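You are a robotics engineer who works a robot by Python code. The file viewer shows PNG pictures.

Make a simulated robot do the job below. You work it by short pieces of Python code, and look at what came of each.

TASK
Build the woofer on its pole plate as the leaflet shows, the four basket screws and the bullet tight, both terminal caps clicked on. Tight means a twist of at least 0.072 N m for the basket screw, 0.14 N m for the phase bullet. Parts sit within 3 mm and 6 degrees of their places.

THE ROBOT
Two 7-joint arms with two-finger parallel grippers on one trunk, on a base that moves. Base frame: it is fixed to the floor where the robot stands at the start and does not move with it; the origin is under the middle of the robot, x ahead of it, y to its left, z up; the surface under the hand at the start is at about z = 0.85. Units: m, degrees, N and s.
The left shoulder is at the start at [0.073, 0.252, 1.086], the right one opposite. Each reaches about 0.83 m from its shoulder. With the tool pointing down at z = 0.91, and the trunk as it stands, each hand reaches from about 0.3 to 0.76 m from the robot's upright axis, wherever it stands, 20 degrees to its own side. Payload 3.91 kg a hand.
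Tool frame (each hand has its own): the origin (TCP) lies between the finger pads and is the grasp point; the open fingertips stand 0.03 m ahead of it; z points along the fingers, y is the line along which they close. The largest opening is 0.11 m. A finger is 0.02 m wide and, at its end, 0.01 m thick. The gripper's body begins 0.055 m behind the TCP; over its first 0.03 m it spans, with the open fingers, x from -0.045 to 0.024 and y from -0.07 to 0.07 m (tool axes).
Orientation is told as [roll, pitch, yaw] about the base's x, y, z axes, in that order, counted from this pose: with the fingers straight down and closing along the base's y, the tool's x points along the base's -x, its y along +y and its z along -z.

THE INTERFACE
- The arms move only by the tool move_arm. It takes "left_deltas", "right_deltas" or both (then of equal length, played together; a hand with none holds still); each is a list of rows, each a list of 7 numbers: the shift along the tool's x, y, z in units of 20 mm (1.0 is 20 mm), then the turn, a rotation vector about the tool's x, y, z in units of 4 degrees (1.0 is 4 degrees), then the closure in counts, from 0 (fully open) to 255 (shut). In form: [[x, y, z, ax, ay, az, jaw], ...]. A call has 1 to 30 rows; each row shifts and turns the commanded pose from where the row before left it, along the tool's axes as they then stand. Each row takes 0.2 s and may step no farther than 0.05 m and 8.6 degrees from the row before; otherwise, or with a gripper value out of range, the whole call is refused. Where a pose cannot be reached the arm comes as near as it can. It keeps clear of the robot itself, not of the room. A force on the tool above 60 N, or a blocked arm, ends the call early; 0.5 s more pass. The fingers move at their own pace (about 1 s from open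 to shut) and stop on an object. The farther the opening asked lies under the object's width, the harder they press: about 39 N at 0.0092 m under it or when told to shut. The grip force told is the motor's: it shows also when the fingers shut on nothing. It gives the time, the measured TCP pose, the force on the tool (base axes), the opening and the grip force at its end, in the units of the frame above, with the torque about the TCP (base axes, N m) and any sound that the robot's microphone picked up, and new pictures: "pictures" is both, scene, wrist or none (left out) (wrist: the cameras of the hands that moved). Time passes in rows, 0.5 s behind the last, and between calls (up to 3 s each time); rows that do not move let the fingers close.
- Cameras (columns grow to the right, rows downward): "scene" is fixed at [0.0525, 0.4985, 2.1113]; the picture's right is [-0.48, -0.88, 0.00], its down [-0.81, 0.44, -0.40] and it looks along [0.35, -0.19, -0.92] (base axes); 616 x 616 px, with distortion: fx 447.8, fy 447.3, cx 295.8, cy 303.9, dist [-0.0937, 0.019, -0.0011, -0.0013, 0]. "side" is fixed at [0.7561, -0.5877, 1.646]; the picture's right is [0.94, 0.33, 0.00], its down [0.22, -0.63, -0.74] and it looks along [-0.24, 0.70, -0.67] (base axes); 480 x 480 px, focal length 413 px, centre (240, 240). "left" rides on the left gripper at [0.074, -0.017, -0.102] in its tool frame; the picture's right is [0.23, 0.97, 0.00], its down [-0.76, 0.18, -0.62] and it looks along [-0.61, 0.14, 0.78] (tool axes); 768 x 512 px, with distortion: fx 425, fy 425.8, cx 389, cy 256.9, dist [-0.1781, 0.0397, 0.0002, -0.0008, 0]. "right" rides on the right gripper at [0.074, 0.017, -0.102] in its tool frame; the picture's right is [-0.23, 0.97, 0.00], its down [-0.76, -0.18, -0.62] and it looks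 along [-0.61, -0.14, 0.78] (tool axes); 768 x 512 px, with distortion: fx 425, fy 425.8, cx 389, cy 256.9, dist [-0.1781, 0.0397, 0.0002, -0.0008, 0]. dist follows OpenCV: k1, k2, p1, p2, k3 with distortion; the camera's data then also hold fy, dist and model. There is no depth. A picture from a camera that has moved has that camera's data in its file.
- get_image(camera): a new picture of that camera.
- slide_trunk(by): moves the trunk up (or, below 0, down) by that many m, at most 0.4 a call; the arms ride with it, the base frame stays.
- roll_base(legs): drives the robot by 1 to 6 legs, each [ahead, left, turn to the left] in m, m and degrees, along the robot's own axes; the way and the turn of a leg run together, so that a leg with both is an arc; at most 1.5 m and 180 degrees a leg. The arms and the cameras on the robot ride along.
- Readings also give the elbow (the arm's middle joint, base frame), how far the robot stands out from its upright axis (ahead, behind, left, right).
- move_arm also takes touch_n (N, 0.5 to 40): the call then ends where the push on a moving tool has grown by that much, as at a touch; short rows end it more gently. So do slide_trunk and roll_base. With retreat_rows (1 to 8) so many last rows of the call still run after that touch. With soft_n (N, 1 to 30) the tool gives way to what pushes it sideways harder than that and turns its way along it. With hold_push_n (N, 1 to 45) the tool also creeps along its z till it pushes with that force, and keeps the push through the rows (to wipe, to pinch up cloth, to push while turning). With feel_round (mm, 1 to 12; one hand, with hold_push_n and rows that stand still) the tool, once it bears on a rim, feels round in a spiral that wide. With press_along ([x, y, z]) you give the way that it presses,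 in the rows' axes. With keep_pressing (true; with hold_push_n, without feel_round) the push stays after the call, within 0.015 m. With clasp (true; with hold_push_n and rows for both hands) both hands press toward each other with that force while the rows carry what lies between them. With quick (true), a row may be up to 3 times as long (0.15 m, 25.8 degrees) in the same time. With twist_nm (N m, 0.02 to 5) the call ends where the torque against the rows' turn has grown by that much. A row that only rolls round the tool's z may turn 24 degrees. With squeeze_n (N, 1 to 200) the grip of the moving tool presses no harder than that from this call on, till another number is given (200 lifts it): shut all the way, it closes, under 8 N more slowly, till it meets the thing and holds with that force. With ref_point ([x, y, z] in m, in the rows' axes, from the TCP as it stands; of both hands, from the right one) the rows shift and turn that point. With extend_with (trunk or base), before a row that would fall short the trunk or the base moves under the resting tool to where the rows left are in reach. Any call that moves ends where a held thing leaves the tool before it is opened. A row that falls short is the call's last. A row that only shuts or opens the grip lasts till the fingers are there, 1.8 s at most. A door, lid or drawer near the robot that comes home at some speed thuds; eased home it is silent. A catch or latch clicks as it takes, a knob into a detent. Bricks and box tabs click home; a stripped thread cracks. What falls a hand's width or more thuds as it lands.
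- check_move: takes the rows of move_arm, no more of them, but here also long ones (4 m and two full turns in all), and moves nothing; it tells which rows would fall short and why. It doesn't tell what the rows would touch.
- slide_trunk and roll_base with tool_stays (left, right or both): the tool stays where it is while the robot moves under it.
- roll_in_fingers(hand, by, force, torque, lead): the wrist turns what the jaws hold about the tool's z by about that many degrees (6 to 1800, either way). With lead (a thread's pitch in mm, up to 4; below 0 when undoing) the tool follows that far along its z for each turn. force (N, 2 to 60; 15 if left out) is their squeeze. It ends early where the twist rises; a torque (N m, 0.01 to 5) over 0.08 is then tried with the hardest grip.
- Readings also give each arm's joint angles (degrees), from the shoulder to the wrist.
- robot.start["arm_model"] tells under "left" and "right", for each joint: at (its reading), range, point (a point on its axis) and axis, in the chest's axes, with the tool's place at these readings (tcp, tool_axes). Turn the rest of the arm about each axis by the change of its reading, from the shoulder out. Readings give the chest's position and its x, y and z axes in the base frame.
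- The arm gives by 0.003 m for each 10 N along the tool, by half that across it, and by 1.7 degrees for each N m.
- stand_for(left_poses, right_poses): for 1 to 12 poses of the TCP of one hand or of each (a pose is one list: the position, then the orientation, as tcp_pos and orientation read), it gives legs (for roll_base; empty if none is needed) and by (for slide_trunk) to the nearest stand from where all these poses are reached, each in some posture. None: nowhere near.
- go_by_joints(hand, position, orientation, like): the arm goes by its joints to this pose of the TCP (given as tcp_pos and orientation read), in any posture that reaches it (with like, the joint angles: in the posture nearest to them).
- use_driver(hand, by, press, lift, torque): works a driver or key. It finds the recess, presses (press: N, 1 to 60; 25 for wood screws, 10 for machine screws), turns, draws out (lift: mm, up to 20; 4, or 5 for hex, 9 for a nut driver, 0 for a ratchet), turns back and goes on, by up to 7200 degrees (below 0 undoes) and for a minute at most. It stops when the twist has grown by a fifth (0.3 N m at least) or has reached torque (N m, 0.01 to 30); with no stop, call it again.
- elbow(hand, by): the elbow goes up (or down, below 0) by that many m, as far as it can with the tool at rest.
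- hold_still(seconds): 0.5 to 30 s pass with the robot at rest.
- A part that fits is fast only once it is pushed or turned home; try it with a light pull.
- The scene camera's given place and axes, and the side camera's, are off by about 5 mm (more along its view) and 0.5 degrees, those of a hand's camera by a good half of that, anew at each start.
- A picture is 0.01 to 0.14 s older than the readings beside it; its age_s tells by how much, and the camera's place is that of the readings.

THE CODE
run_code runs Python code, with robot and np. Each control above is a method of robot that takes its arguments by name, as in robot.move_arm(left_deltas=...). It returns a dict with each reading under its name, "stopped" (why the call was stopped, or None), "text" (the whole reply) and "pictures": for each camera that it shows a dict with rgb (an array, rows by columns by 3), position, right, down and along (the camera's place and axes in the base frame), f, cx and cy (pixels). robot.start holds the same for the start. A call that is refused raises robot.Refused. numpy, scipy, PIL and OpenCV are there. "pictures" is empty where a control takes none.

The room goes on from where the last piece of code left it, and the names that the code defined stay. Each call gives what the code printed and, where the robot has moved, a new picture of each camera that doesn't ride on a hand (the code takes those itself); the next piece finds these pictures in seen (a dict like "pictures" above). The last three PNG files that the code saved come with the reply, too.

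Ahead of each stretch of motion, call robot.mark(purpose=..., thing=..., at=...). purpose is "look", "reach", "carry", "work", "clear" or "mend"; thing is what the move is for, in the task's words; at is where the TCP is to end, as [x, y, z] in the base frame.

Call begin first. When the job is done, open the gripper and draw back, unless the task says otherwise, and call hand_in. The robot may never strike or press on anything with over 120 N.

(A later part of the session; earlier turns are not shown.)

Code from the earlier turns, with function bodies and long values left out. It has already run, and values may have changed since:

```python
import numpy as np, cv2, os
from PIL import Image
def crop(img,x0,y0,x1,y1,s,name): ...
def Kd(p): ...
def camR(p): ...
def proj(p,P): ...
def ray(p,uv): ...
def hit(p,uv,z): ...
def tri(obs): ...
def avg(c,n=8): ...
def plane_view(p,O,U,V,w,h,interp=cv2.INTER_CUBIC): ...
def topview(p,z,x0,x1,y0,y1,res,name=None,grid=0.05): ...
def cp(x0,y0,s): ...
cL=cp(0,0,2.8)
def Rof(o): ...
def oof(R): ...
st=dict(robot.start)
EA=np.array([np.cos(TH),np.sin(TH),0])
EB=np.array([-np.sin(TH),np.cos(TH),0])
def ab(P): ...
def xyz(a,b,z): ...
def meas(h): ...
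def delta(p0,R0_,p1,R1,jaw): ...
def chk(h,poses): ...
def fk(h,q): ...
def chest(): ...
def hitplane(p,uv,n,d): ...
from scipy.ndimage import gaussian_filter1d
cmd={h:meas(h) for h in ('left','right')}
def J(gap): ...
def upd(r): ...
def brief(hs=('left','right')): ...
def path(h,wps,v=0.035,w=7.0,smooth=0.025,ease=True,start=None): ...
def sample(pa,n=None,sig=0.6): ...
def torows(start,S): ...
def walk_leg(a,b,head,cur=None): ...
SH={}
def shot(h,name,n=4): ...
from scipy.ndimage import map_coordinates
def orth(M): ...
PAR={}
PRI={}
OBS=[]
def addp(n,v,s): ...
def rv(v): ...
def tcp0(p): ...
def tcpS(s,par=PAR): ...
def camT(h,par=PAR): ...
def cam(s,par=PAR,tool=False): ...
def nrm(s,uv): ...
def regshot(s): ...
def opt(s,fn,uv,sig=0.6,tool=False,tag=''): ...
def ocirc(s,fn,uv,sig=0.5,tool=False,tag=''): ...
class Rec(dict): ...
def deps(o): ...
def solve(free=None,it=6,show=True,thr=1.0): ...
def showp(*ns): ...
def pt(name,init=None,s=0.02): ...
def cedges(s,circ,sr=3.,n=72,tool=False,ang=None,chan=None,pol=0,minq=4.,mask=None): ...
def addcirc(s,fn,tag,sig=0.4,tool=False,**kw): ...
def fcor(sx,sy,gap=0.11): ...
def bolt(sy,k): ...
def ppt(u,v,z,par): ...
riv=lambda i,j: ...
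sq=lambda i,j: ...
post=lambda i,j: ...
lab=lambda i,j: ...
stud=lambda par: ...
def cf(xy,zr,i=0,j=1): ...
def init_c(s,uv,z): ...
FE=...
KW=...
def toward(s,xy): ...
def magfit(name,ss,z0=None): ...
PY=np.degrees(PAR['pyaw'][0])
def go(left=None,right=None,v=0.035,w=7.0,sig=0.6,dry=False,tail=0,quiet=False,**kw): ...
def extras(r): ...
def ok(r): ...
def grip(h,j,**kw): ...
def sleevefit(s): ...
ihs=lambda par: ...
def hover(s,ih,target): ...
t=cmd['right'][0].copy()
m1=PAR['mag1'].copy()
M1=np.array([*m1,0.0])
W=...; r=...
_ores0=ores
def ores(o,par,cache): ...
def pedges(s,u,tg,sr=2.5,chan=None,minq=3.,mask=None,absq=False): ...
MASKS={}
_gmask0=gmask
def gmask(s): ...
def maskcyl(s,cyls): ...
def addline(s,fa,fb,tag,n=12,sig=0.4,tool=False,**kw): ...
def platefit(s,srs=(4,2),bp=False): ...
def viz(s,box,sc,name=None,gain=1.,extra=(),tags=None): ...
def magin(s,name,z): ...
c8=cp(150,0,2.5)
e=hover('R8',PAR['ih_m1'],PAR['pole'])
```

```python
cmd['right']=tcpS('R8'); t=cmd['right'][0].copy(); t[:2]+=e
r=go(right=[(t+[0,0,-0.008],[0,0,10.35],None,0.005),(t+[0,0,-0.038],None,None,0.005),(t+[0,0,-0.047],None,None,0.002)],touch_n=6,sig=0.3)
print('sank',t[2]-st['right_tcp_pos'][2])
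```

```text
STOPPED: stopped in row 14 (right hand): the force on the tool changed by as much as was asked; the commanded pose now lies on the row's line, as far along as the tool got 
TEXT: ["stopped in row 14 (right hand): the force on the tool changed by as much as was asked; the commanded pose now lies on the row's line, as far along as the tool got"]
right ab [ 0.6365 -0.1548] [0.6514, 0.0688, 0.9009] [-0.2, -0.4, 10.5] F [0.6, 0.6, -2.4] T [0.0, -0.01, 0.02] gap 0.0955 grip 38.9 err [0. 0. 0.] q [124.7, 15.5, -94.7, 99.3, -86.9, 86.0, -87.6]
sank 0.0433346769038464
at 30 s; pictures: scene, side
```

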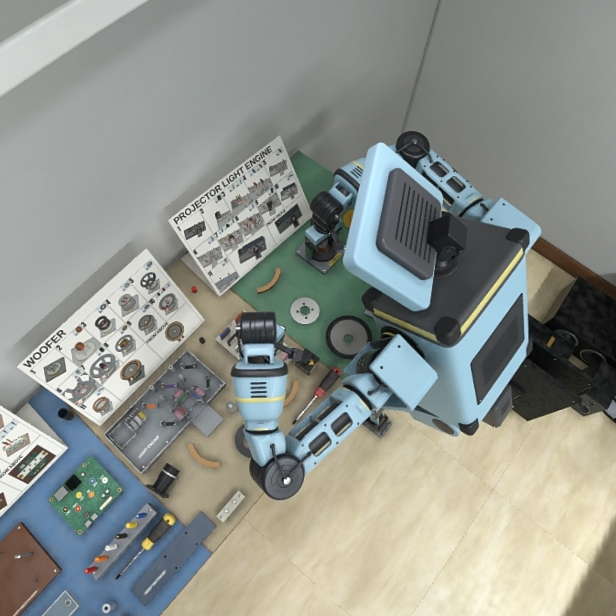

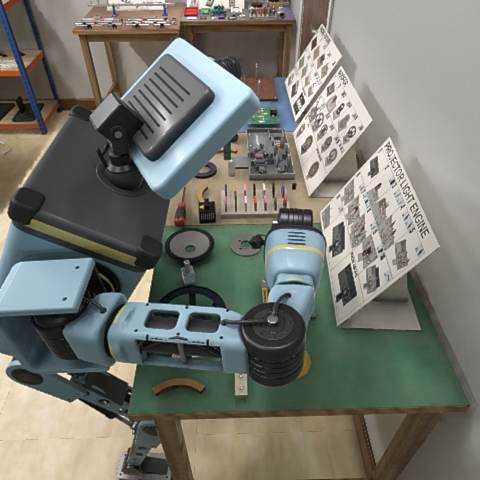

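```python
def gam(im,g=0.55): return (255*(im/255.)**g).astype(np.uint8)
def cropg(s,box,sc,name,g=0.55):
    x0,y0,x1,y1=box; im=cv2.resize(SH[s].get('rgbf',SH[s]['rgb'].astype(np.float32))[y0:y1,x0:x1],None,fx=sc,fy=sc,interpolation=cv2.INTER_CUBIC); im=gam(np.clip(im,0,255),g)
    if name: Image.fromarray(im).save(name)
    return im
cropg('L0',(0,0,200,190),5,'a.png'); cropg('R0',(330,0,610,125),5,'b.png'); cropg('D0',(145,280,235,365),10,'c.png');
```

```text
at 30 s; pictures: a.png, b.png, c.png
```

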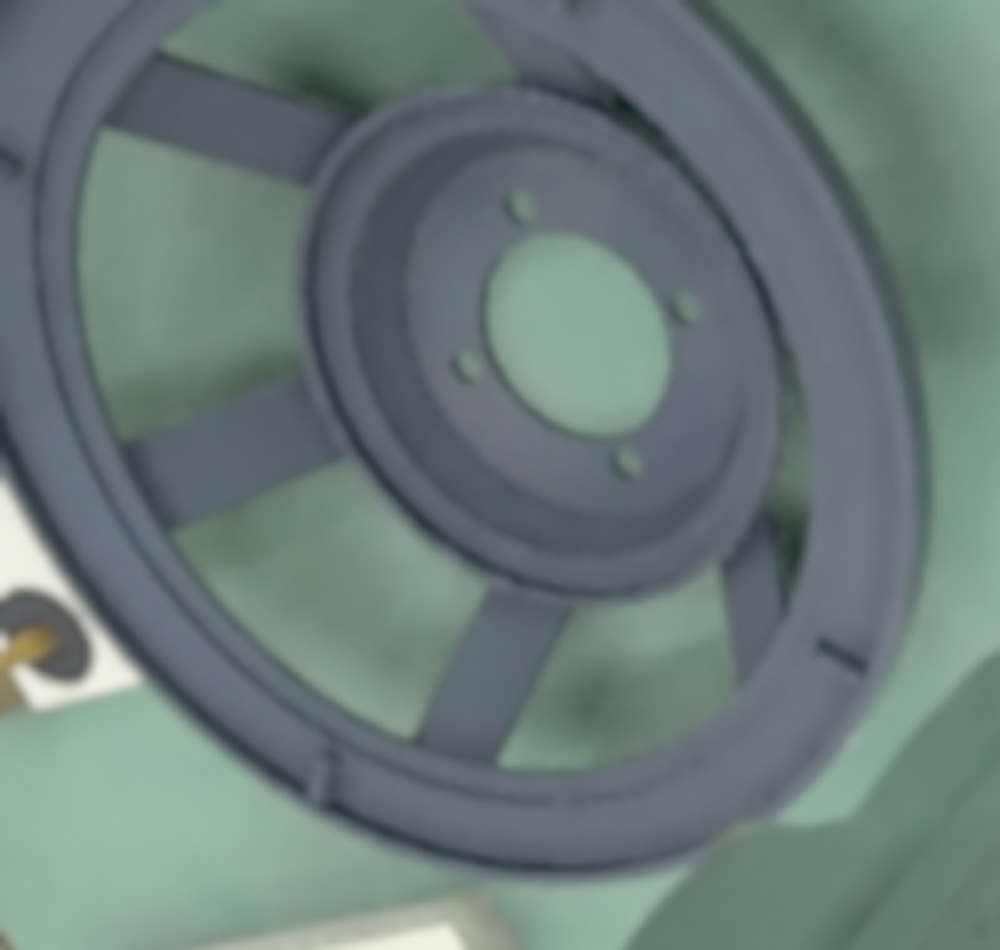

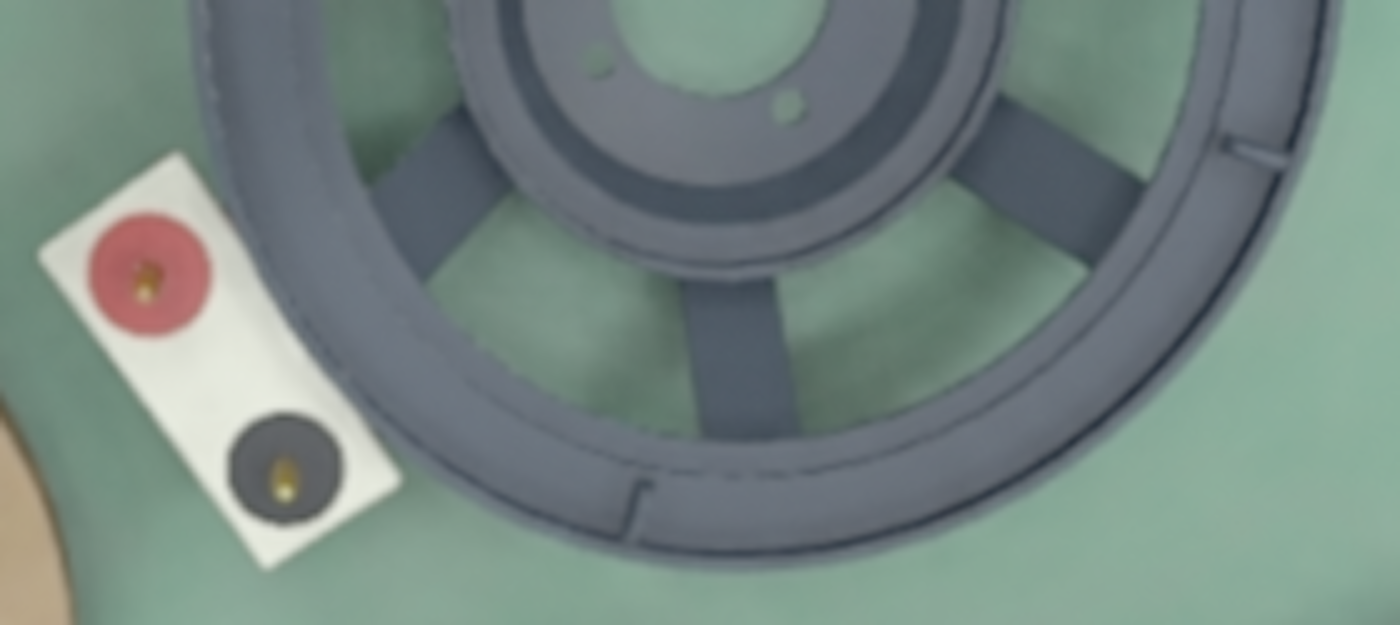

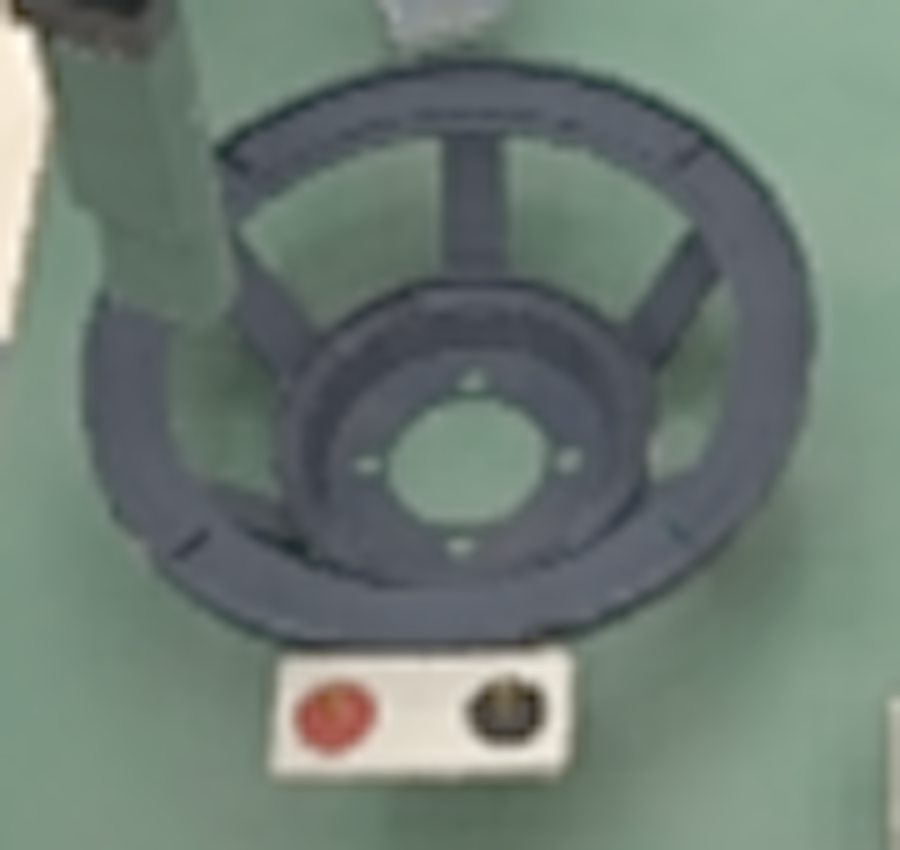

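```python
a_=cp(0,0,5); b_=cp(330,0,5); d_=cp(145,280,10)
addp('bk',[0.460,-0.082],0.01); addp('bkyaw',np.radians(-70),0.2)
addp('bk_hole',[0.852,0.023],[0.002,0.001]); 
def bpt(u,v,z,par):
    c,s=np.cos(par['bkyaw'][0]),np.sin(par['bkyaw'][0]); return np.array([par['bk'][0]+c*u-s*v,par['bk'][1]+s*u+c*v,z])
bh=lambda i,j:(lambda par:bpt(i*par['bk_hole'][1],j*par['bk_hole'][1],par['bk_hole'][0],par))
# u points to the terminals
for s,ij,uv in[('L0',(1,0),a_(467,365)),('L0',(0,1),a_(627,463)),('L0',(-1,0),a_(685,305)),('L0',(0,-1),a_(520,205)),('R0',(1,0),b_(597,63)),('R0',(0,1),b_(788,106)),('D0',(1,0),d_(461,547)),('D0',(0,1),d_(568,462)),('D0',(-1,0),d_(474,382)),('D0',(0,-1),d_(367,465))]:
    opt(s,bh(*ij),uv,0.5,tag='bk')
C={'bk_rim':([0.905,0.079],{'L0':[a_(560,884),a_(300,813),a_(100,610),a_(700,852)],'R0':[b_(740,571),b_(1000,510),b_(1250,255),b_(1338,30),b_(450,452),b_(195,60)],'D0':[d_(470,58),d_(816,320),d_(82,390),d_(700,130)]}),
'bk_in':([0.90,0.061],{'L0':[a_(78,250),a_(250,640),a_(560,772),a_(700,720),a_(810,480)],'R0':[b_(700,437),b_(900,410),b_(1100,255),b_(1195,60),b_(500,360),b_(330,80)],'D0':[d_(736,340),d_(430,588),d_(165,380),d_(600,155)]}),
'bk_step':([0.90,0.066],{'L0':[a_(38,240),a_(200,630),a_(560,802),a_(400,775)],'R0':[b_(750,475),b_(1000,395),b_(1235,80),b_(1150,268)]}),
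'bk_cup':([0.87,0.045],{'L0':[a_(298,270),a_(400,520),a_(590,605),a_(778,420),a_(470,85)],'R0':[b_(720,280),b_(900,220),b_(1010,50),b_(452,50),b_(560,228)],'D0':[d_(470,277),d_(655,420),d_(275,460)]}),
'bk_cupin':([0.866,0.037],{'L0':[a_(350,270),a_(430,480),a_(590,556),a_(720,485),a_(500,130)],'R0':[b_(720,226),b_(880,163),b_(960,20),b_(500,20),b_(570,165)]}),
'bk_floor':([0.852,0.033],{'L0':[a_(408,270),a_(470,435),a_(600,512),a_(690,488)],'R0':[b_(720,186),b_(850,135),b_(915,20),b_(525,20),b_(590,140)]}),
'bk_ch':([0.852,0.017],{'L0':[a_(485,310),a_(550,232),a_(670,360),a_(605,436)],'R0':[b_(720,97),b_(826,15),b_(615,15)],'D0':[d_(390,470),d_(548,455),d_(470,398),d_(465,525)]})}
for n,(init,d) in C.items():
    addp(n,init,0.01)
    for s,u in d.items(): ocirc(s,cf('bk',n),np.array(u),0.7,tag=n)
addp('term',[0.089,0.0175,0.9,0.91],0.01)
tdisc=lambda j:(lambda par:bpt(par['term'][0],j*par['term'][1],par['term'][2],par)); tpin=lambda j:(lambda par:bpt(par['term'][0],j*par['term'][1],par['term'][3],par))
for s,fn,uv in[('R0',tdisc(1),b_(286,468)),('R0',tdisc(-1),b_(150,275)),('L0',tdisc(1),a_(44,636)),('D0',tdisc(1),d_(506,714)),('D0',tdisc(-1),d_(334,717)),('R0',tpin(1),b_(286,490)),('R0',tpin(-1),b_(145,290)),('L0',tpin(1),a_(12,657))]: opt(s,fn,uv,0.6,tag='term')
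solve(it=5,thr=1.4); showp('bk','bkyaw','bk_hole',*C,'term','tblack','tred'); print(np.degrees(PAR['bkyaw']),ab([*PAR['bk'],0]))
# spoke edges
for s,u in(('R0',[b_(682,283),b_(775,281),b_(702,437),b_(800,432)]),):
    P=np.vstack([hit(cam(s),u[:2],PAR['bk_cup'][0]),hit(cam(s),u[2:],PAR['bk_in'][0])]); Q=P[:,:2]-PAR['bk']; print(np.degrees(np.arctan2(Q[:,1],Q[:,0])-PAR['bkyaw'][0]),np.linalg.norm(P[0]-P[1]),np.linalg.norm(P[2]-P[3]))
P=hit(cam('R0'),[b_(640,510),b_(1255,152)],0.902); Q=P[:,:2]-PAR['bk']; print('ribs',np.degrees(np.arctan2(Q[:,1],Q[:,0])-PAR['bkyaw'][0]))
# cone
addp('cone',[0.357,0.152],0.01); addp('cone_o',[0.885,0.066],0.01); addp('cone_g',[0.883,0.054],0.01); addp('cone_h',[0.85,0.0145],0.003)
for sr in(4,2):
    for s in('L0','S0','D1','S1'):
        if s=='S1': maskcyl('S1',[]); MASKS['S1'][346:]=1; MASKS['S1'][:,362:]=1
        addcirc(s,cf('cone','cone_o'),'cone_o',sr=sr if s!='L0' else 2*sr,n=60,chan=[0,1,0]); addcirc(s,cf('cone','cone_g'),'cone_g',sr=sr if s!='L0' else 2*sr,n=60,chan=[-1,0,-1]); addcirc(s,cf('cone','cone_h'),'cone_h',sr=min(sr,3),n=30,chan=[1,-1,0.3],minq=2)
    solve(free=['cone','cone_o','cone_g','cone_h'],it=3,show=sr==2)
showp('cone','cone_o','cone_g','cone_h')
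Image.fromarray(np.vstack([gam(viz('L0',(300,0,520,90),5)),np.hstack([gam(viz('D1',(160,220,220,270),10)),gam(viz('S0',(323,312,373,362),10))])])).save('a.png')
```

```text
resid R0 plate 1.54 [-1.3 -1.8]
  resid L0 bk_rim 2.13 4
  resid R0 bk_rim 2.35 6
bk [462.7 -82. ] +- [0.4 0.4]
bkyaw [-1212.7] +- [2.1]
bk_hole [851.8  23.2] +- [0.7 0.1]
bk_rim [899.3  82.1] +- [1.  0.4]
bk_in [893.5  63.4] +- [0.8 0.2]
bk_step [895.4  68.8] +- [1.1 0.6]
bk_cup [865.2  44.7] +- [0.8 0.2]
bk_cupin [861.7  36.7] +- [0.9 0.2]
bk_floor [851.   32.3] +- [1.  0.3]
bk_ch [851.2  17.9] +- [0.9 0.2]
term [ 95.9  18.  896.2 904.8] +- [0.3 0.2 0.8 0.8]
tblack [ 512.9 -165.5  895.5] +- [0.8 0.6 2.1]
tred [ 479.4 -178.   895.9] +- [0.7 0.6 2.2]
[-69.47988719] [ 0.408  -0.2332]
[49.78914328 69.06709557 51.66190339 65.76176474] 0.015350228470992761 0.015438820957850681
ribs [ 44.2956708 135.3059008]
cone [354.1 151.2] +- [0.2 0.1]
cone_o [874.  68.] +- [0.6 0.2]
cone_g [874.8  54.3] +- [0.5 0.2]
cone_h [857.1  14.3] +- [0.5 0.3]
at 30 s; pictures: a.png
```

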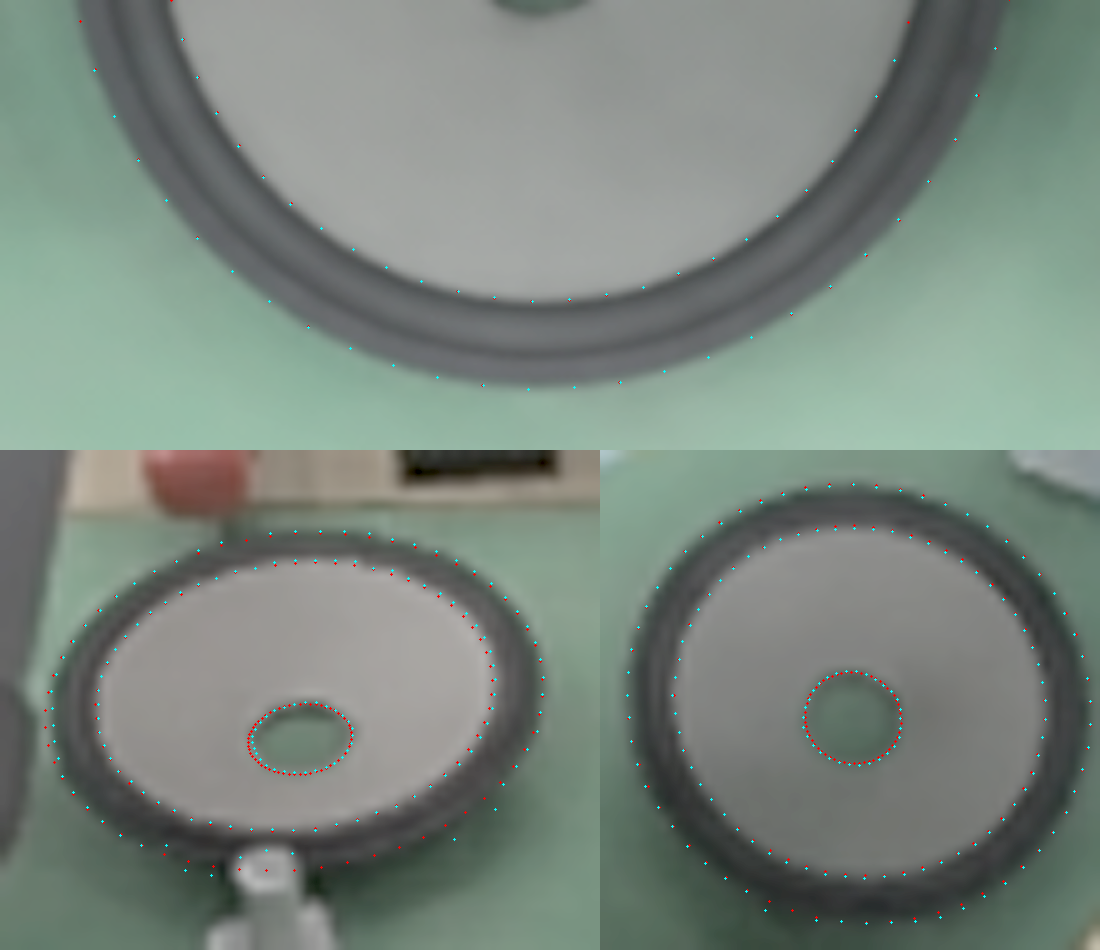

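```python
PRI['tz']=(np.array([0.849]),np.array([0.001]))
t=cmd['right'][0].copy()
robot.mark(purpose='clear',thing='first magnet ring',at=[float(t[0]),float(t[1]),0.96])
r=grip('right',0)
m2=PAR['mag2'].copy(); M2=np.array([*m2,0.])
robot.mark(purpose='reach',thing='second magnet ring (left), basket (right)',at=[float(m2[0]),float(m2[1]),0.8825])
WR=[([t[0],t[1],0.962],None,0,0.025),(xyz(0.51,-0.345,0.985),[0,0,PY-90],J(0.04))]
WL=[(xyz(0.42,0.37,0.985),[0,0,PY],0),(M2+[0,0,0.95],None,0),(M2+[0,0,0.918],None,0,0.015)]
if go(right=WR,left=WL,dry=True): r=go(right=WR,left=WL)
shot('left','L3'); shot('right','R9')
regshot('L3'); magfit('mag2',['L3']); solve(it=2,thr=1.6); showp('mag2','mag_d','shot_L3','cam_left')
e=hover('L3',[0,0,0.03],PAR['mag2']); viz('L3',(0,0,768,400),1.5,'a.png'); viz('R9',(0,0,768,400),1.5,'b.png',extra=[PAR[k] for k in('s1','s2','s3','s4')]);
```

```text
right ab [ 0.6367 -0.1549] [0.6517, 0.0688, 0.9011] [0.1, 0.0, 10.4] F [-0.6, 0.2, -0.6] T [0.07, -0.02, 0.02] gap 0.11 grip 0.0 err [0.3 0.  0.2] q [124.6, 15.7, -94.5, 99.2, -86.6, 85.8, -87.9]
17 rows: every row is in reach
left ab [0.3981 0.4225] [0.2324, 0.532, 0.918] [0.1, 0.2, 20.5] F [0.9, 0.1, -0.8] T [-0.01, -0.01, -0.01] gap 0.1099 grip 0.1 err [-0.2  0.7  0. ] q [115.9, 123.2, -84.3, 125.5, 93.0, -90.3, 3.6]
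right ab [ 0.5103 -0.3459] [0.597, -0.1536, 0.9831] [-0.1, 0.5, -69.2] F [0.1, -0.7, 1.0] T [-0.04, -0.02, 0.02] gap 0.0395 grip 0.0 err [ 0.6 -0.7 -1.9] q [138.2, 54.8, -90.8, 138.3, -72.8, 91.0, -7.8]
  resid L0 bk_rim 2.12 4
  resid R0 bk_rim 2.35 6
mag2 [232.3 531.8] +- [0.5 0.5]
mag_d [860.3  48.1  27.2] +- [0.6 0.1 0.1]
shot_L3 [ 0.4 -0.4  0.1 -0.2 -0.1  0. ] +- [0.4 0.4 0.3 1.  1.  1. ]
cam_left [-3.3  0.8  3.3 -3.7  2.   2.9] +- [0.3 0.2 0.4 0.9 1.3 0.9]
part at [0.2326 0.5321 0.8881] needs [-0.29 -0.24] tool [ 0.09  0.24 20.49]
at 34 s; pictures: scene, side, a.png, b.png
```

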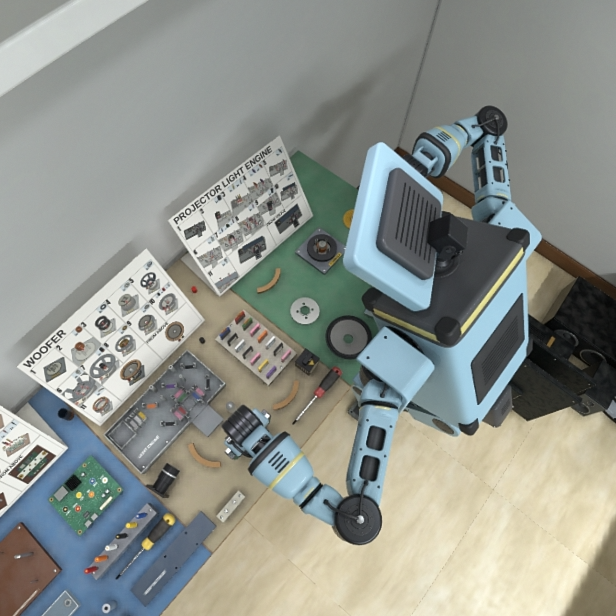

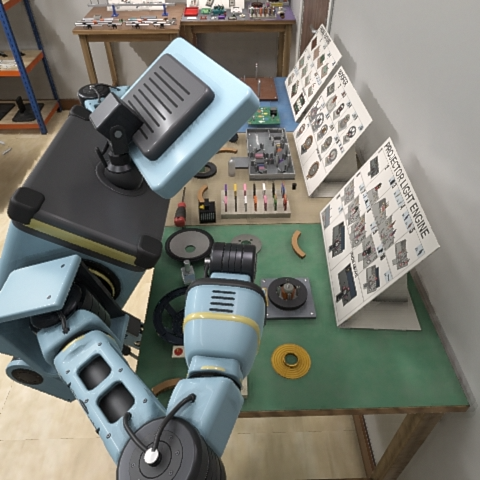

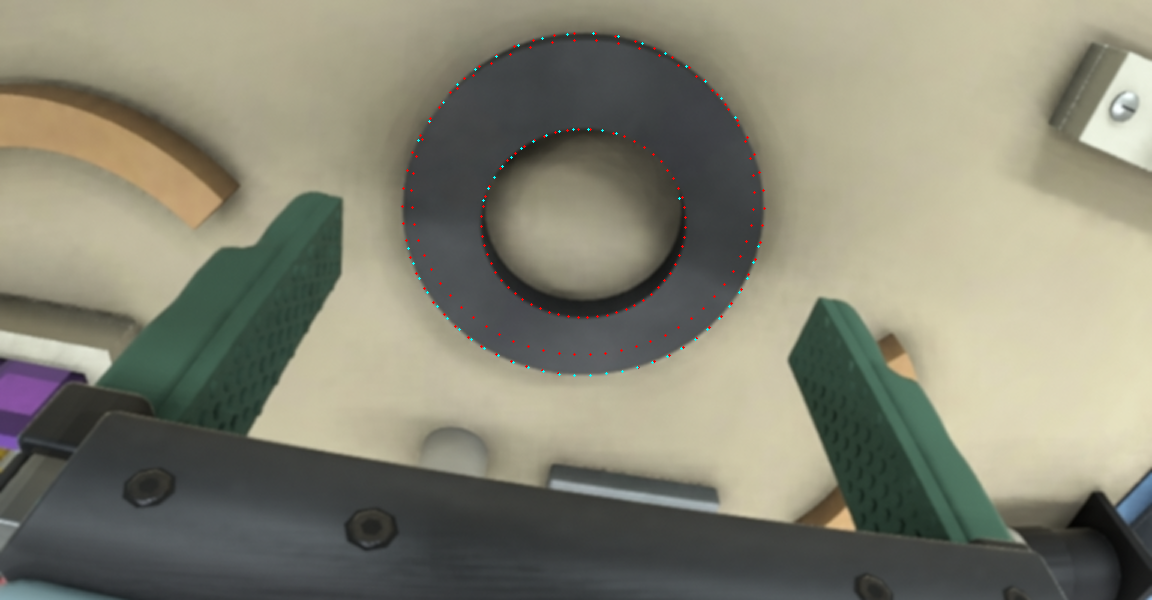

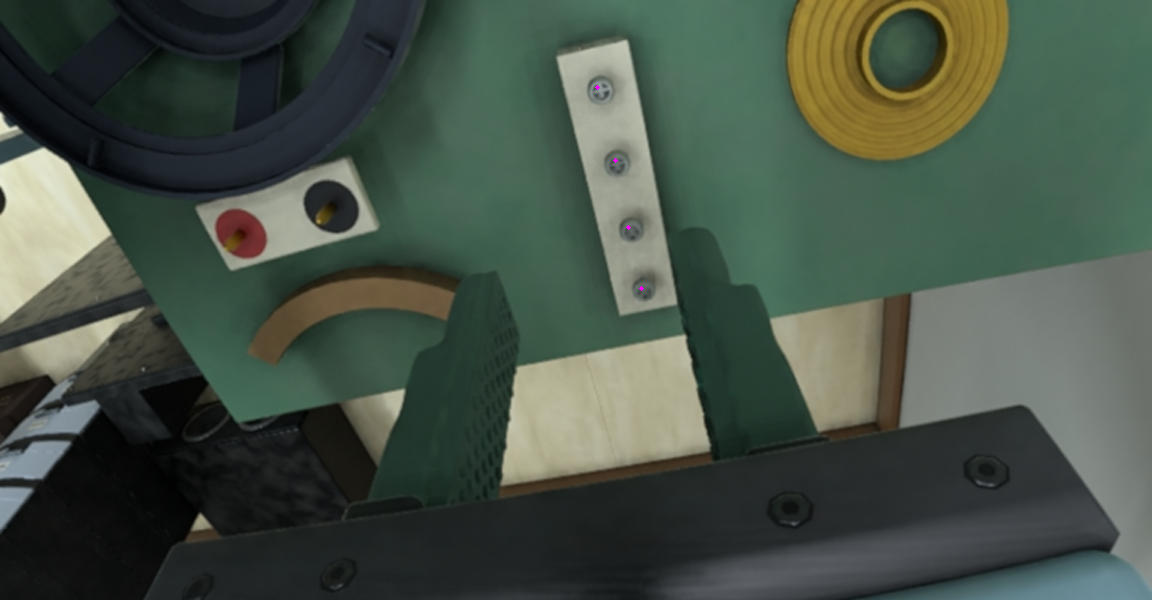

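```python
cmd['left']=tcpS('L3'); m2=PAR['mag2'].copy(); M2=np.array([*m2,0.])
r=go(left=[(M2+[0,0,0.8828],[0,0,PY],J(0.106),0.012)],sig=0.4)
if ok(r):
    r=grip('left',255,squeeze_n=200)
    pole=PAR['pole'].copy(); PO=np.array([*pole,0.])
    robot.mark(purpose='carry',thing='second magnet ring',at=[float(pole[0]),float(pole[1]),0.912])
    W=[(M2+[0,0,0.94],None,None,0.02),(xyz(0.43,0.35,0.98),[0,0,PY-10]),(xyz(0.56,0.05,0.98),[0,0,PY-45]),(PO+[0,0,0.965],[0,0,PY-65]),(PO+[0,0,0.945],None,None,0.015)]
    if go(left=W,dry=True): r=go(left=W,v=0.035)
    shot('left','L4'); regshot('L4'); magin('L4','ih_m2',0.0225); platefit('L4'); solve(it=2,thr=1.6); showp('cam_left','ih_m2','pole','shot_L4')
    e=hover('L4',PAR['ih_m2'],PAR['pole']); viz('L4',(150,0,650,340),2.5,'a.png',1.1,extra=[stud(PAR)]+[post(i,j)(PAR) for i,j in((1,0),(-1,0),(0,1),(0,-1))]);
```

```text
left ab [0.3963 0.422 ] [0.2309, 0.5309, 0.8831] [-0.1, -0.2, 20.8] F [-0.2, 0.1, -0.2] T [0.01, 0.0, 0.02] gap 0.1063 grip 0.1 err [-1.4 -0.9  0.3] q [114.2, 123.2, -90.4, 125.7, 89.5, -83.4, 4.1]
left ab [0.3963 0.4221] [0.2308, 0.531, 0.8831] [-0.1, -0.2, 20.8] F [0.5, 0.6, 0.0] T [-0.01, -0.04, 0.05] gap 0.0954 grip 38.9 err [-1.5 -0.8  0.3] q [114.2, 123.3, -90.4, 125.7, 89.5, -83.4, 4.1]
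26 rows: every row is in reach
left ab [ 0.6388 -0.1559] [0.654, 0.0686, 0.946] [0.1, 0.0, -44.1] F [0.7, 0.4, -2.7] T [0.01, 0.01, 0.0] gap 0.0954 grip 39.0 err [1.2 1.  1. ] q [120.8, 11.1, -82.6, 94.7, 90.8, -97.5, 20.4]
edge points [11, 12, 4, 0, 10, 9, 3, 0]
  resid L0 bk_rim 2.12 4
  resid R0 bk_rim 2.35 6
cam_left [-3.4  0.7  3.4 -4.   2.1  2.9] +- [0.3 0.2 0.4 0.9 1.2 0.8]
ih_m2 [-0.2  0.  22.2] +- [0.3 0.1 0.4]
pole [652.7  67.7] +- [0.3 0.2]
shot_L4 [ 0.3 -0.1 -0.9  0.2 -0.2 -0.1] +- [0.3 0.3 0.3 1.  1.  0.9]
part at [0.6545 0.0681 0.9231] needs [-1.8  -0.47] tool [  0.14   0.05 -44.14]
at 42 s; pictures: scene, side, a.png
```

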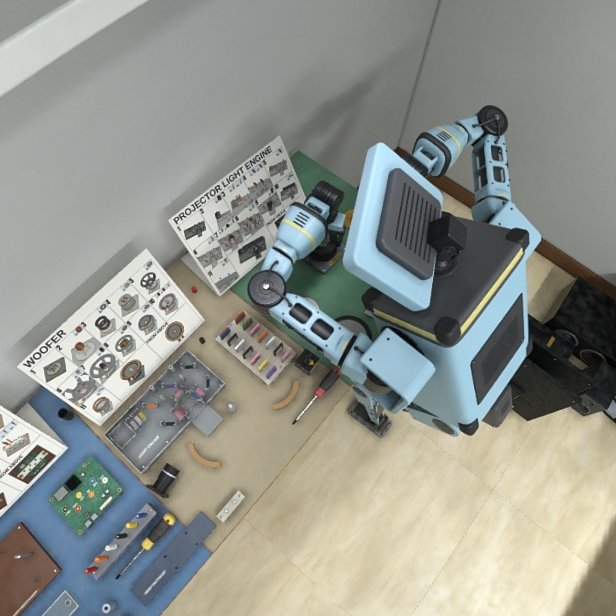

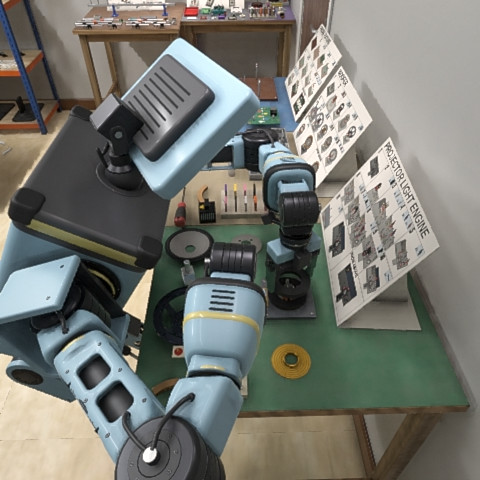

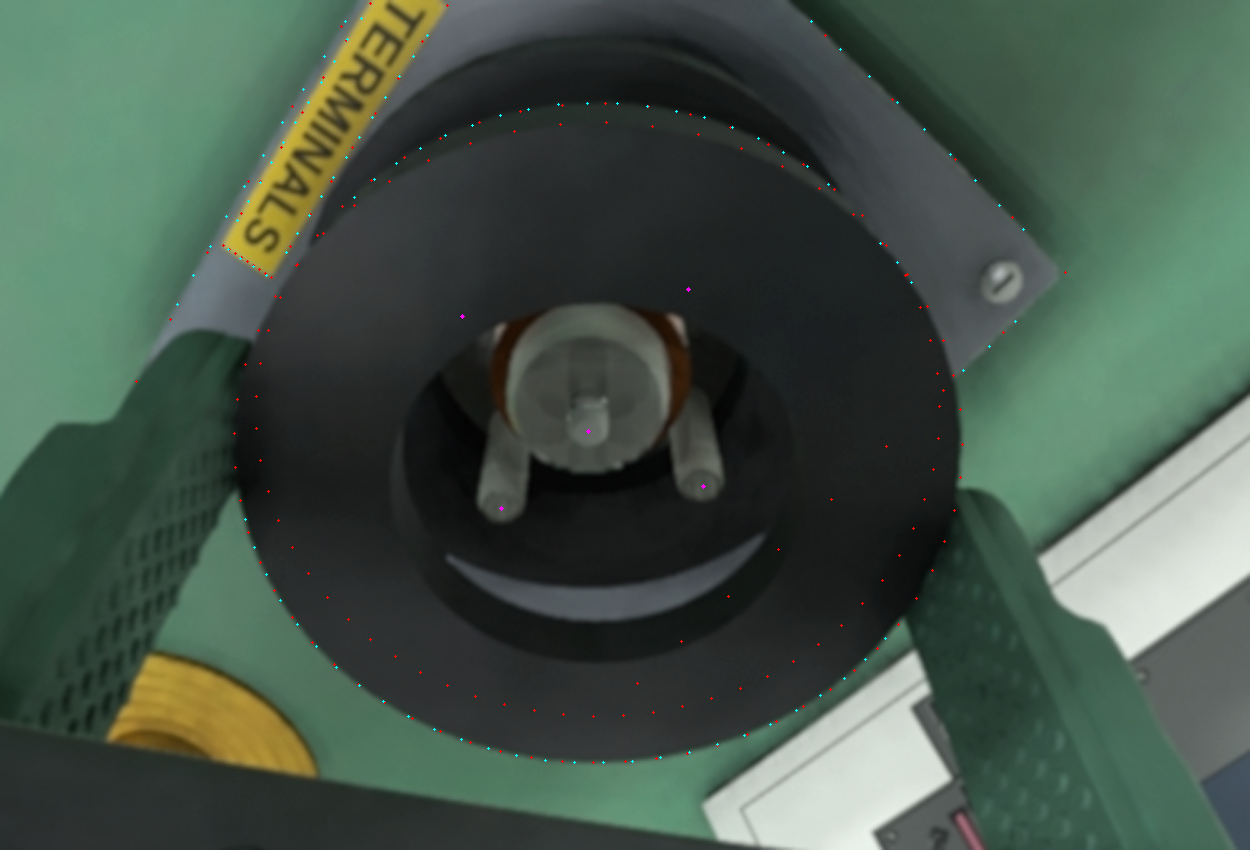

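```python
opt('L4',post(0,-1),c8(501,506),0.5,tag='plate'); opt('L4',post(1,0),c8(702,485),0.5,tag='plate'); opt('L4',stud,c8(587,429),0.7,tag='plate'); opt('L4',riv(1,1),c8(1002,282),0.6,tag='plate')
solve(it=2,show=False); e=hover('L4',PAR['ih_m2'],PAR['pole'])
cmd['left']=tcpS('L4'); t=cmd['left'][0].copy(); t[:2]+=e
r=go(left=[(t+[0,0,-0.008],[0,0,-44.14],None,0.005),(t+[0,0,-0.028],None,None,0.005),(t+[0,0,-0.037],None,None,0.002)],touch_n=6,sig=0.3)
print('sank',t[2]-st['left_tcp_pos'][2])
# top plate holes
addp('tpyaw',0.,1.); addp('tp_h',0.023,0.001)
def tph(k): return lambda par:np.array([par['tp'][0]+par['tp_h'][0]*np.cos(par['tpyaw'][0]+k*np.pi/2),par['tp'][1]+par['tp_h'][0]*np.sin(par['tpyaw'][0]+k*np.pi/2),par['tp_d'][0]])
P=hit(cam('L0'),[cL(1178,425),cL(1278,408),cL(1289,497),cL(1193,513)],0.855)[:,:2]-PAR['tp']; print(np.degrees(np.arctan2(P[:,1],P[:,0])),np.linalg.norm(P,axis=1),ab([*PAR['tp'],0]))
cropg('L2',(15,0,150,125),7,'a.png',0.9);
```

```text
part at [0.6545 0.0682 0.9231] needs [-1.79 -0.5 ] tool [  0.13   0.05 -44.12]
STOPPED: stopped in row 12 (left hand): the force on the tool changed by as much as was asked; the commanded pose now lies on the row's line, as far along as the tool got 
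TEXT: ["stopped in row 12 (left hand): the force on the tool changed by as much as was asked; the commanded pose now lies on the row's line, as far along as the tool got"]
left ab [ 0.6374 -0.1561] [0.6527, 0.0679, 0.9127] [0.1, 0.0, -44.1] F [-0.5, 0.3, -2.2] T [-0.05, 0.0, -0.01] gap 0.0954 grip 38.9 err [0. 0. 0.] q [117.7, 11.4, -84.5, 95.7, 87.6, -95.3, 20.7]
sank 0.03259851869277952
[-111.16070045  159.51998247   69.5847908   -20.5407876 ] [0.02312772 0.02314276 0.02318476 0.02298135] [0.54  0.039]
at 45 s; pictures: scene, side, a.png
```

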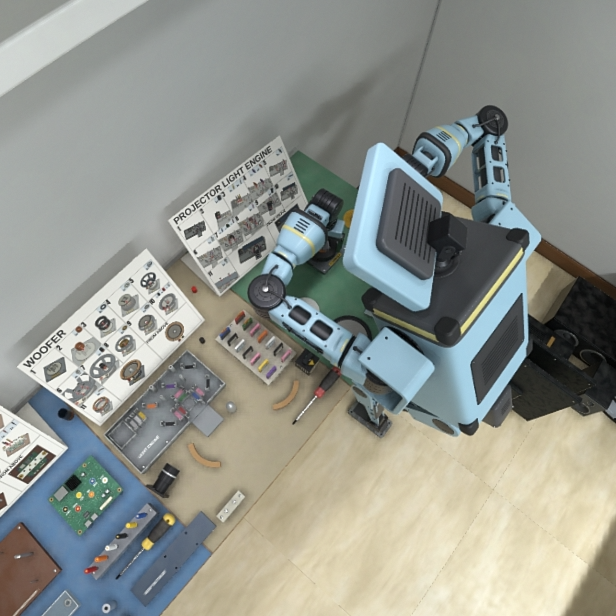

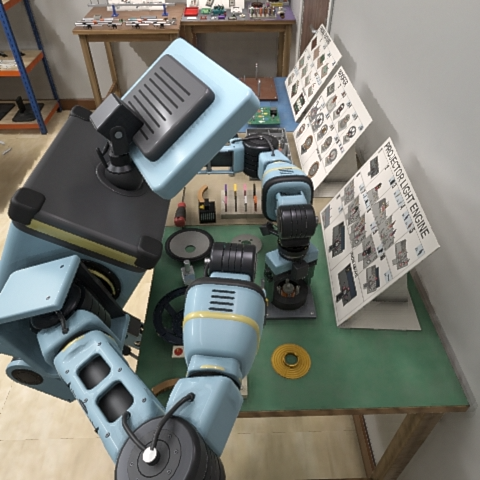

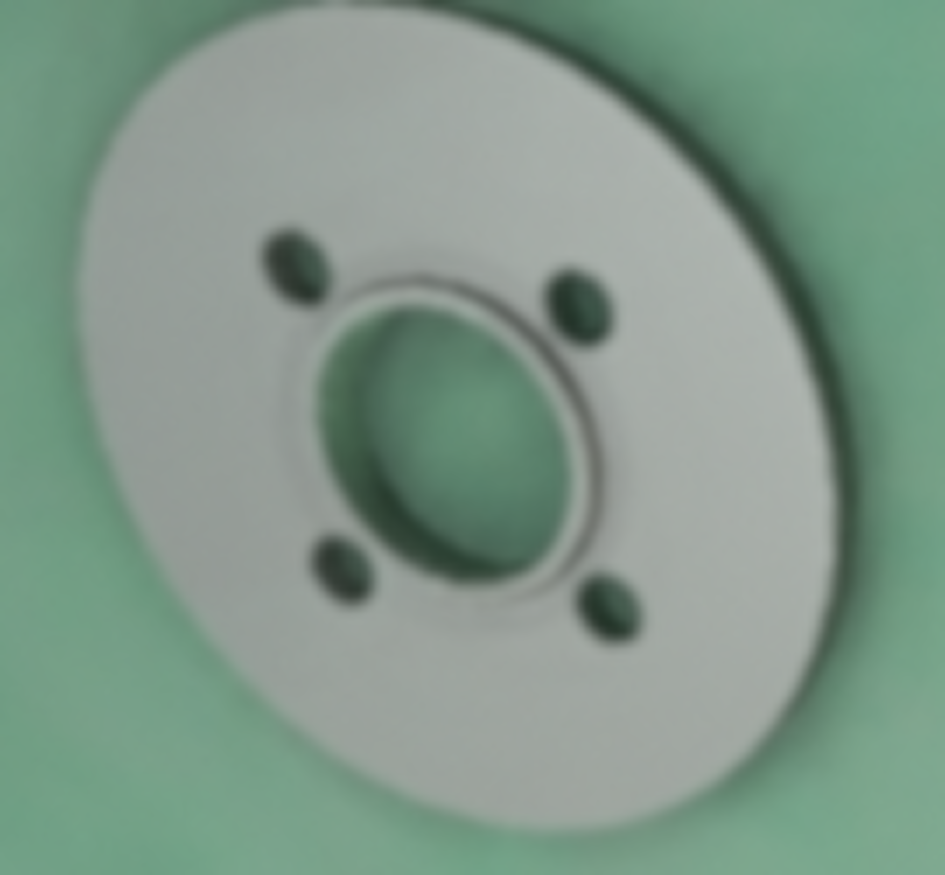

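```python
PAR['tpyaw'][:]=np.radians(-20.7); PRI['tpyaw']=(PAR['tpyaw'].copy(),np.array([0.3])); PRI['tp_h']=(np.array([0.0231]),np.array([0.0002]))
for k,uv in zip((3,2,1,0),[cL(1178,425),cL(1278,408),cL(1289,497),cL(1193,513)]): opt('L0',tph(k),uv,0.5,tag='tph')
t=cmd['left'][0].copy()
robot.mark(purpose='clear',thing='second magnet ring',at=[float(t[0]),float(t[1]),0.95])
r=grip('left',0)
TP=np.array([*PAR['tp'],0.])
robot.mark(purpose='reach',thing='top plate',at=[float(TP[0]),float(TP[1]),0.8806])
W=[([t[0],t[1],0.958],None,0,0.025),(TP+[0,0,0.95],[0,0,0],0),(TP+[0,0,0.912],None,J(0.104),0.015)]
if go(left=W,dry=True): r=go(left=W)
shot('left','L5'); regshot('L5')
def holec(fn,r): return lambda par:(*fn(par),r(par) if callable(r) else r)
addp('tp_r',[0.0036],0.001)
for sr in(4,2):
    a=toward('L5',PAR['tp']); addcirc('L5',FE['tp_o'][0],'tp_o',sr=sr,n=40,ang=(a+70,a+290),**KW['tp_o'])
    for k in range(4): addcirc('L5',holec(tph(k),lambda par:par['tp_r'][0]),f'h{k}',sr=sr,n=16,chan=[1,.5,1])
    solve(free=['shot_L5','tp','tpyaw','tp_r','tp_d'],it=3,show=False)
solve(it=2,thr=1.6); showp('tp','tpyaw','tp_r','tp_d','tp_h','shot_L5','tz')
e=hover('L5',[0,0,0.03],PAR['tp']); viz('L5',(150,0,650,340),2.5,'a.png');
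```

```text
left ab [ 0.6374 -0.1561] [0.6527, 0.0679, 0.9128] [0.1, 0.0, -44.1] F [-1.0, 0.3, 0.5] T [-0.02, 0.04, 0.0] gap 0.1097 grip 0.1 err [0.  0.  0.1] q [117.6, 11.4, -84.5, 95.7, 87.6, -95.3, 20.7]
14 rows: every row is in reach
left ab [0.5397 0.0388] [0.495, 0.2185, 0.9113] [0.0, 0.1, -0.1] F [0.6, 0.1, 0.0] T [-0.01, -0.02, -0.03] gap 0.1039 grip 0.2 err [-0.2 -0.2 -0.7] q [115.2, 49.0, -81.0, 134.5, 90.9, -95.9, 65.9]
  resid L0 bk_rim 2.12 4
  resid R0 bk_rim 2.35 6
tp [495.2 218.7] +- [0.4 0.3]
tpyaw [-361.1] +- [2.3]
tp_r [3.9] +- [0.]
tp_d [855.   44.1  15. ] +- [0.7 0.1 5. ]
tp_h [23.] +- [0.1]
shot_L5 [ 0.1  0.1 -0.1  0.1 -0.1  0. ] +- [0.3 0.3 0.4 1.  1.  1. ]
tz [849.3] +- [0.5]
part at [0.495  0.2185 0.8817] needs [0.2  0.17] tool [-0.02  0.1  -0.11]
at 49 s; pictures: scene, side, a.png
```

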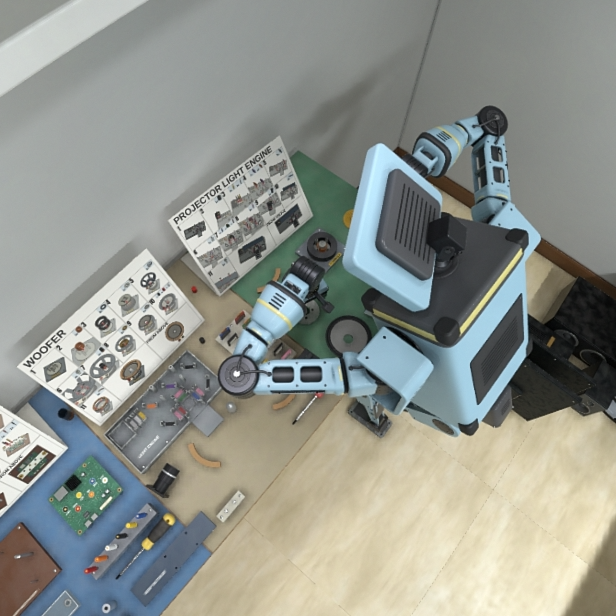

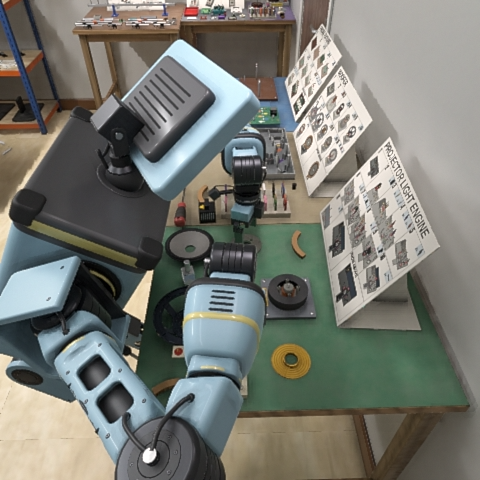

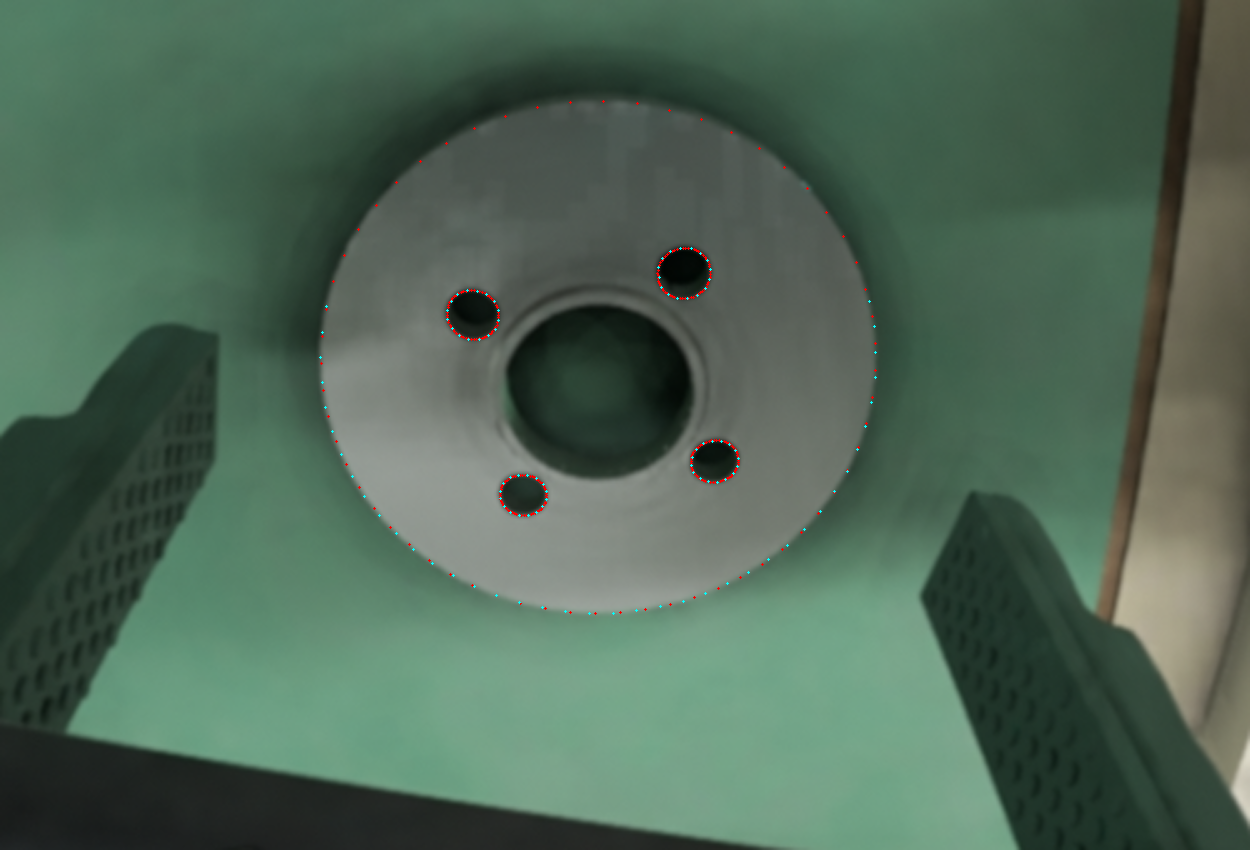

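```python
cmd['left']=tcpS('L5'); TP=np.array([*PAR['tp'],0.])
r=go(left=[(TP+[0,0,0.8806],[0,0,0],J(0.099),0.01)],sig=0.4)
if ok(r):
    r=grip('left',255)
    PY=np.degrees(PAR['pyaw'][0]); yw=PY-90-np.degrees(PAR['tpyaw'][0]); print(yw)
    pole=PAR['pole'].copy(); PO=np.array([*pole,0.])
    robot.mark(purpose='carry',thing='top plate',at=[float(pole[0]),float(pole[1]),0.922])
    W=[(TP+[0,0,0.935],None,None,0.02),(TP*0.7+PO*0.3+[0,0,0.958],[0,0,yw*0.3]),(PO+[0,0,0.958],[0,0,yw]),(PO+[0,0,0.943],None,None,0.012)]
    if go(left=W,dry=True): r=go(left=W,v=0.03)
    shot('left','L6'); regshot('L6')
    addp('ih_tp',[0,0,0.0256],[.003,.0002,.001]); addp('ih_tpy',-PAR['tpyaw'][0],0.05)
    ihh=lambda k:(lambda par:(par['ih_tp'][0]+par['tp_h'][0]*np.cos(par['ih_tpy'][0]+k*np.pi/2),par['ih_tp'][1]+par['tp_h'][0]*np.sin(par['ih_tpy'][0]+k*np.pi/2),par['ih_tp'][2],par['tp_r'][0]))
    for sr in(4,2):
        addcirc('L6',lambda par:(*par['ih_tp'],par['tp_d'][1]),'iho',tool=True,sr=sr,n=30,ang=(100,260))
        for k in range(4): addcirc('L6',ihh(k),f'h{k}',tool=True,sr=sr,n=16)
        solve(free=['ih_tp','ih_tpy'],it=3,show=sr==2)
    maskcyl('L6',[(*PAR['ih_tp'],PAR['ih_tp'][2]+0.006,0.044,True),(*pole,0.866,0.8905,0.048,False)]); platefit('L6'); solve(it=2,thr=1.6); showp('ih_tp','ih_tpy','shot_L6')
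    e=hover('L6',PAR['ih_tp'],PAR['pole']); viz('L6',(150,0,650,340),2.5,'a.png',1.1,extra=[stud(PAR),(*pole,0.8905,0.048)]+[post(i,j)(PAR) for i,j in((1,0),(-1,0),(0,1),(0,-1))]);
```

```text
left ab [0.5389 0.0393] [0.4941, 0.2187, 0.8795] [0.0, 0.1, -0.1] F [-0.5, 0.0, 1.1] T [0.02, -0.04, -0.02] gap 0.099 grip 0.0 err [-1.1 -0.  -1.1] q [111.4, 49.3, -83.5, 134.6, 85.4, -93.9, 65.4]
left ab [0.5391 0.0396] [0.4942, 0.219, 0.8797] [-0.2, -0.3, -0.1] F [-0.1, 0.1, 2.7] T [0.17, 0.03, 0.0] gap 0.0871 grip 39.0 err [-1.   0.3 -0.9] q [111.3, 49.6, -83.4, 134.8, 85.1, -93.6, 65.3]
-48.51472983041104
14 rows: every row is in reach
left ab [ 0.6383 -0.1569] [0.6538, 0.0674, 0.9421] [-0.1, -0.2, -48.5] F [0.1, -0.3, -2.4] T [0.02, -0.04, -0.01] gap 0.0871 grip 38.6 err [ 1.  -0.2 -0.9] q [120.0, 11.1, -82.0, 95.0, 90.2, -97.7, 16.3]
edge points [12, 7, 4, 2, 10, 9, 5, 0]
  resid L0 bk_rim 2.12 4
  resid R0 bk_rim 2.35 6
ih_tp [-0.4  0.  25.6] +- [0.3 0.1 0.4]
ih_tpy [360.4] +- [1.8]
shot_L6 [ 0.4  0.3 -0.9  0.3 -0.2  0.1] +- [0.2 0.2 0.3 1.  1.  0.9]
part at [0.6538 0.0672 0.9168] needs [-1.13  0.44] tool [ -0.13  -0.2  -48.46]
at 54 s; pictures: scene, side, a.png
```

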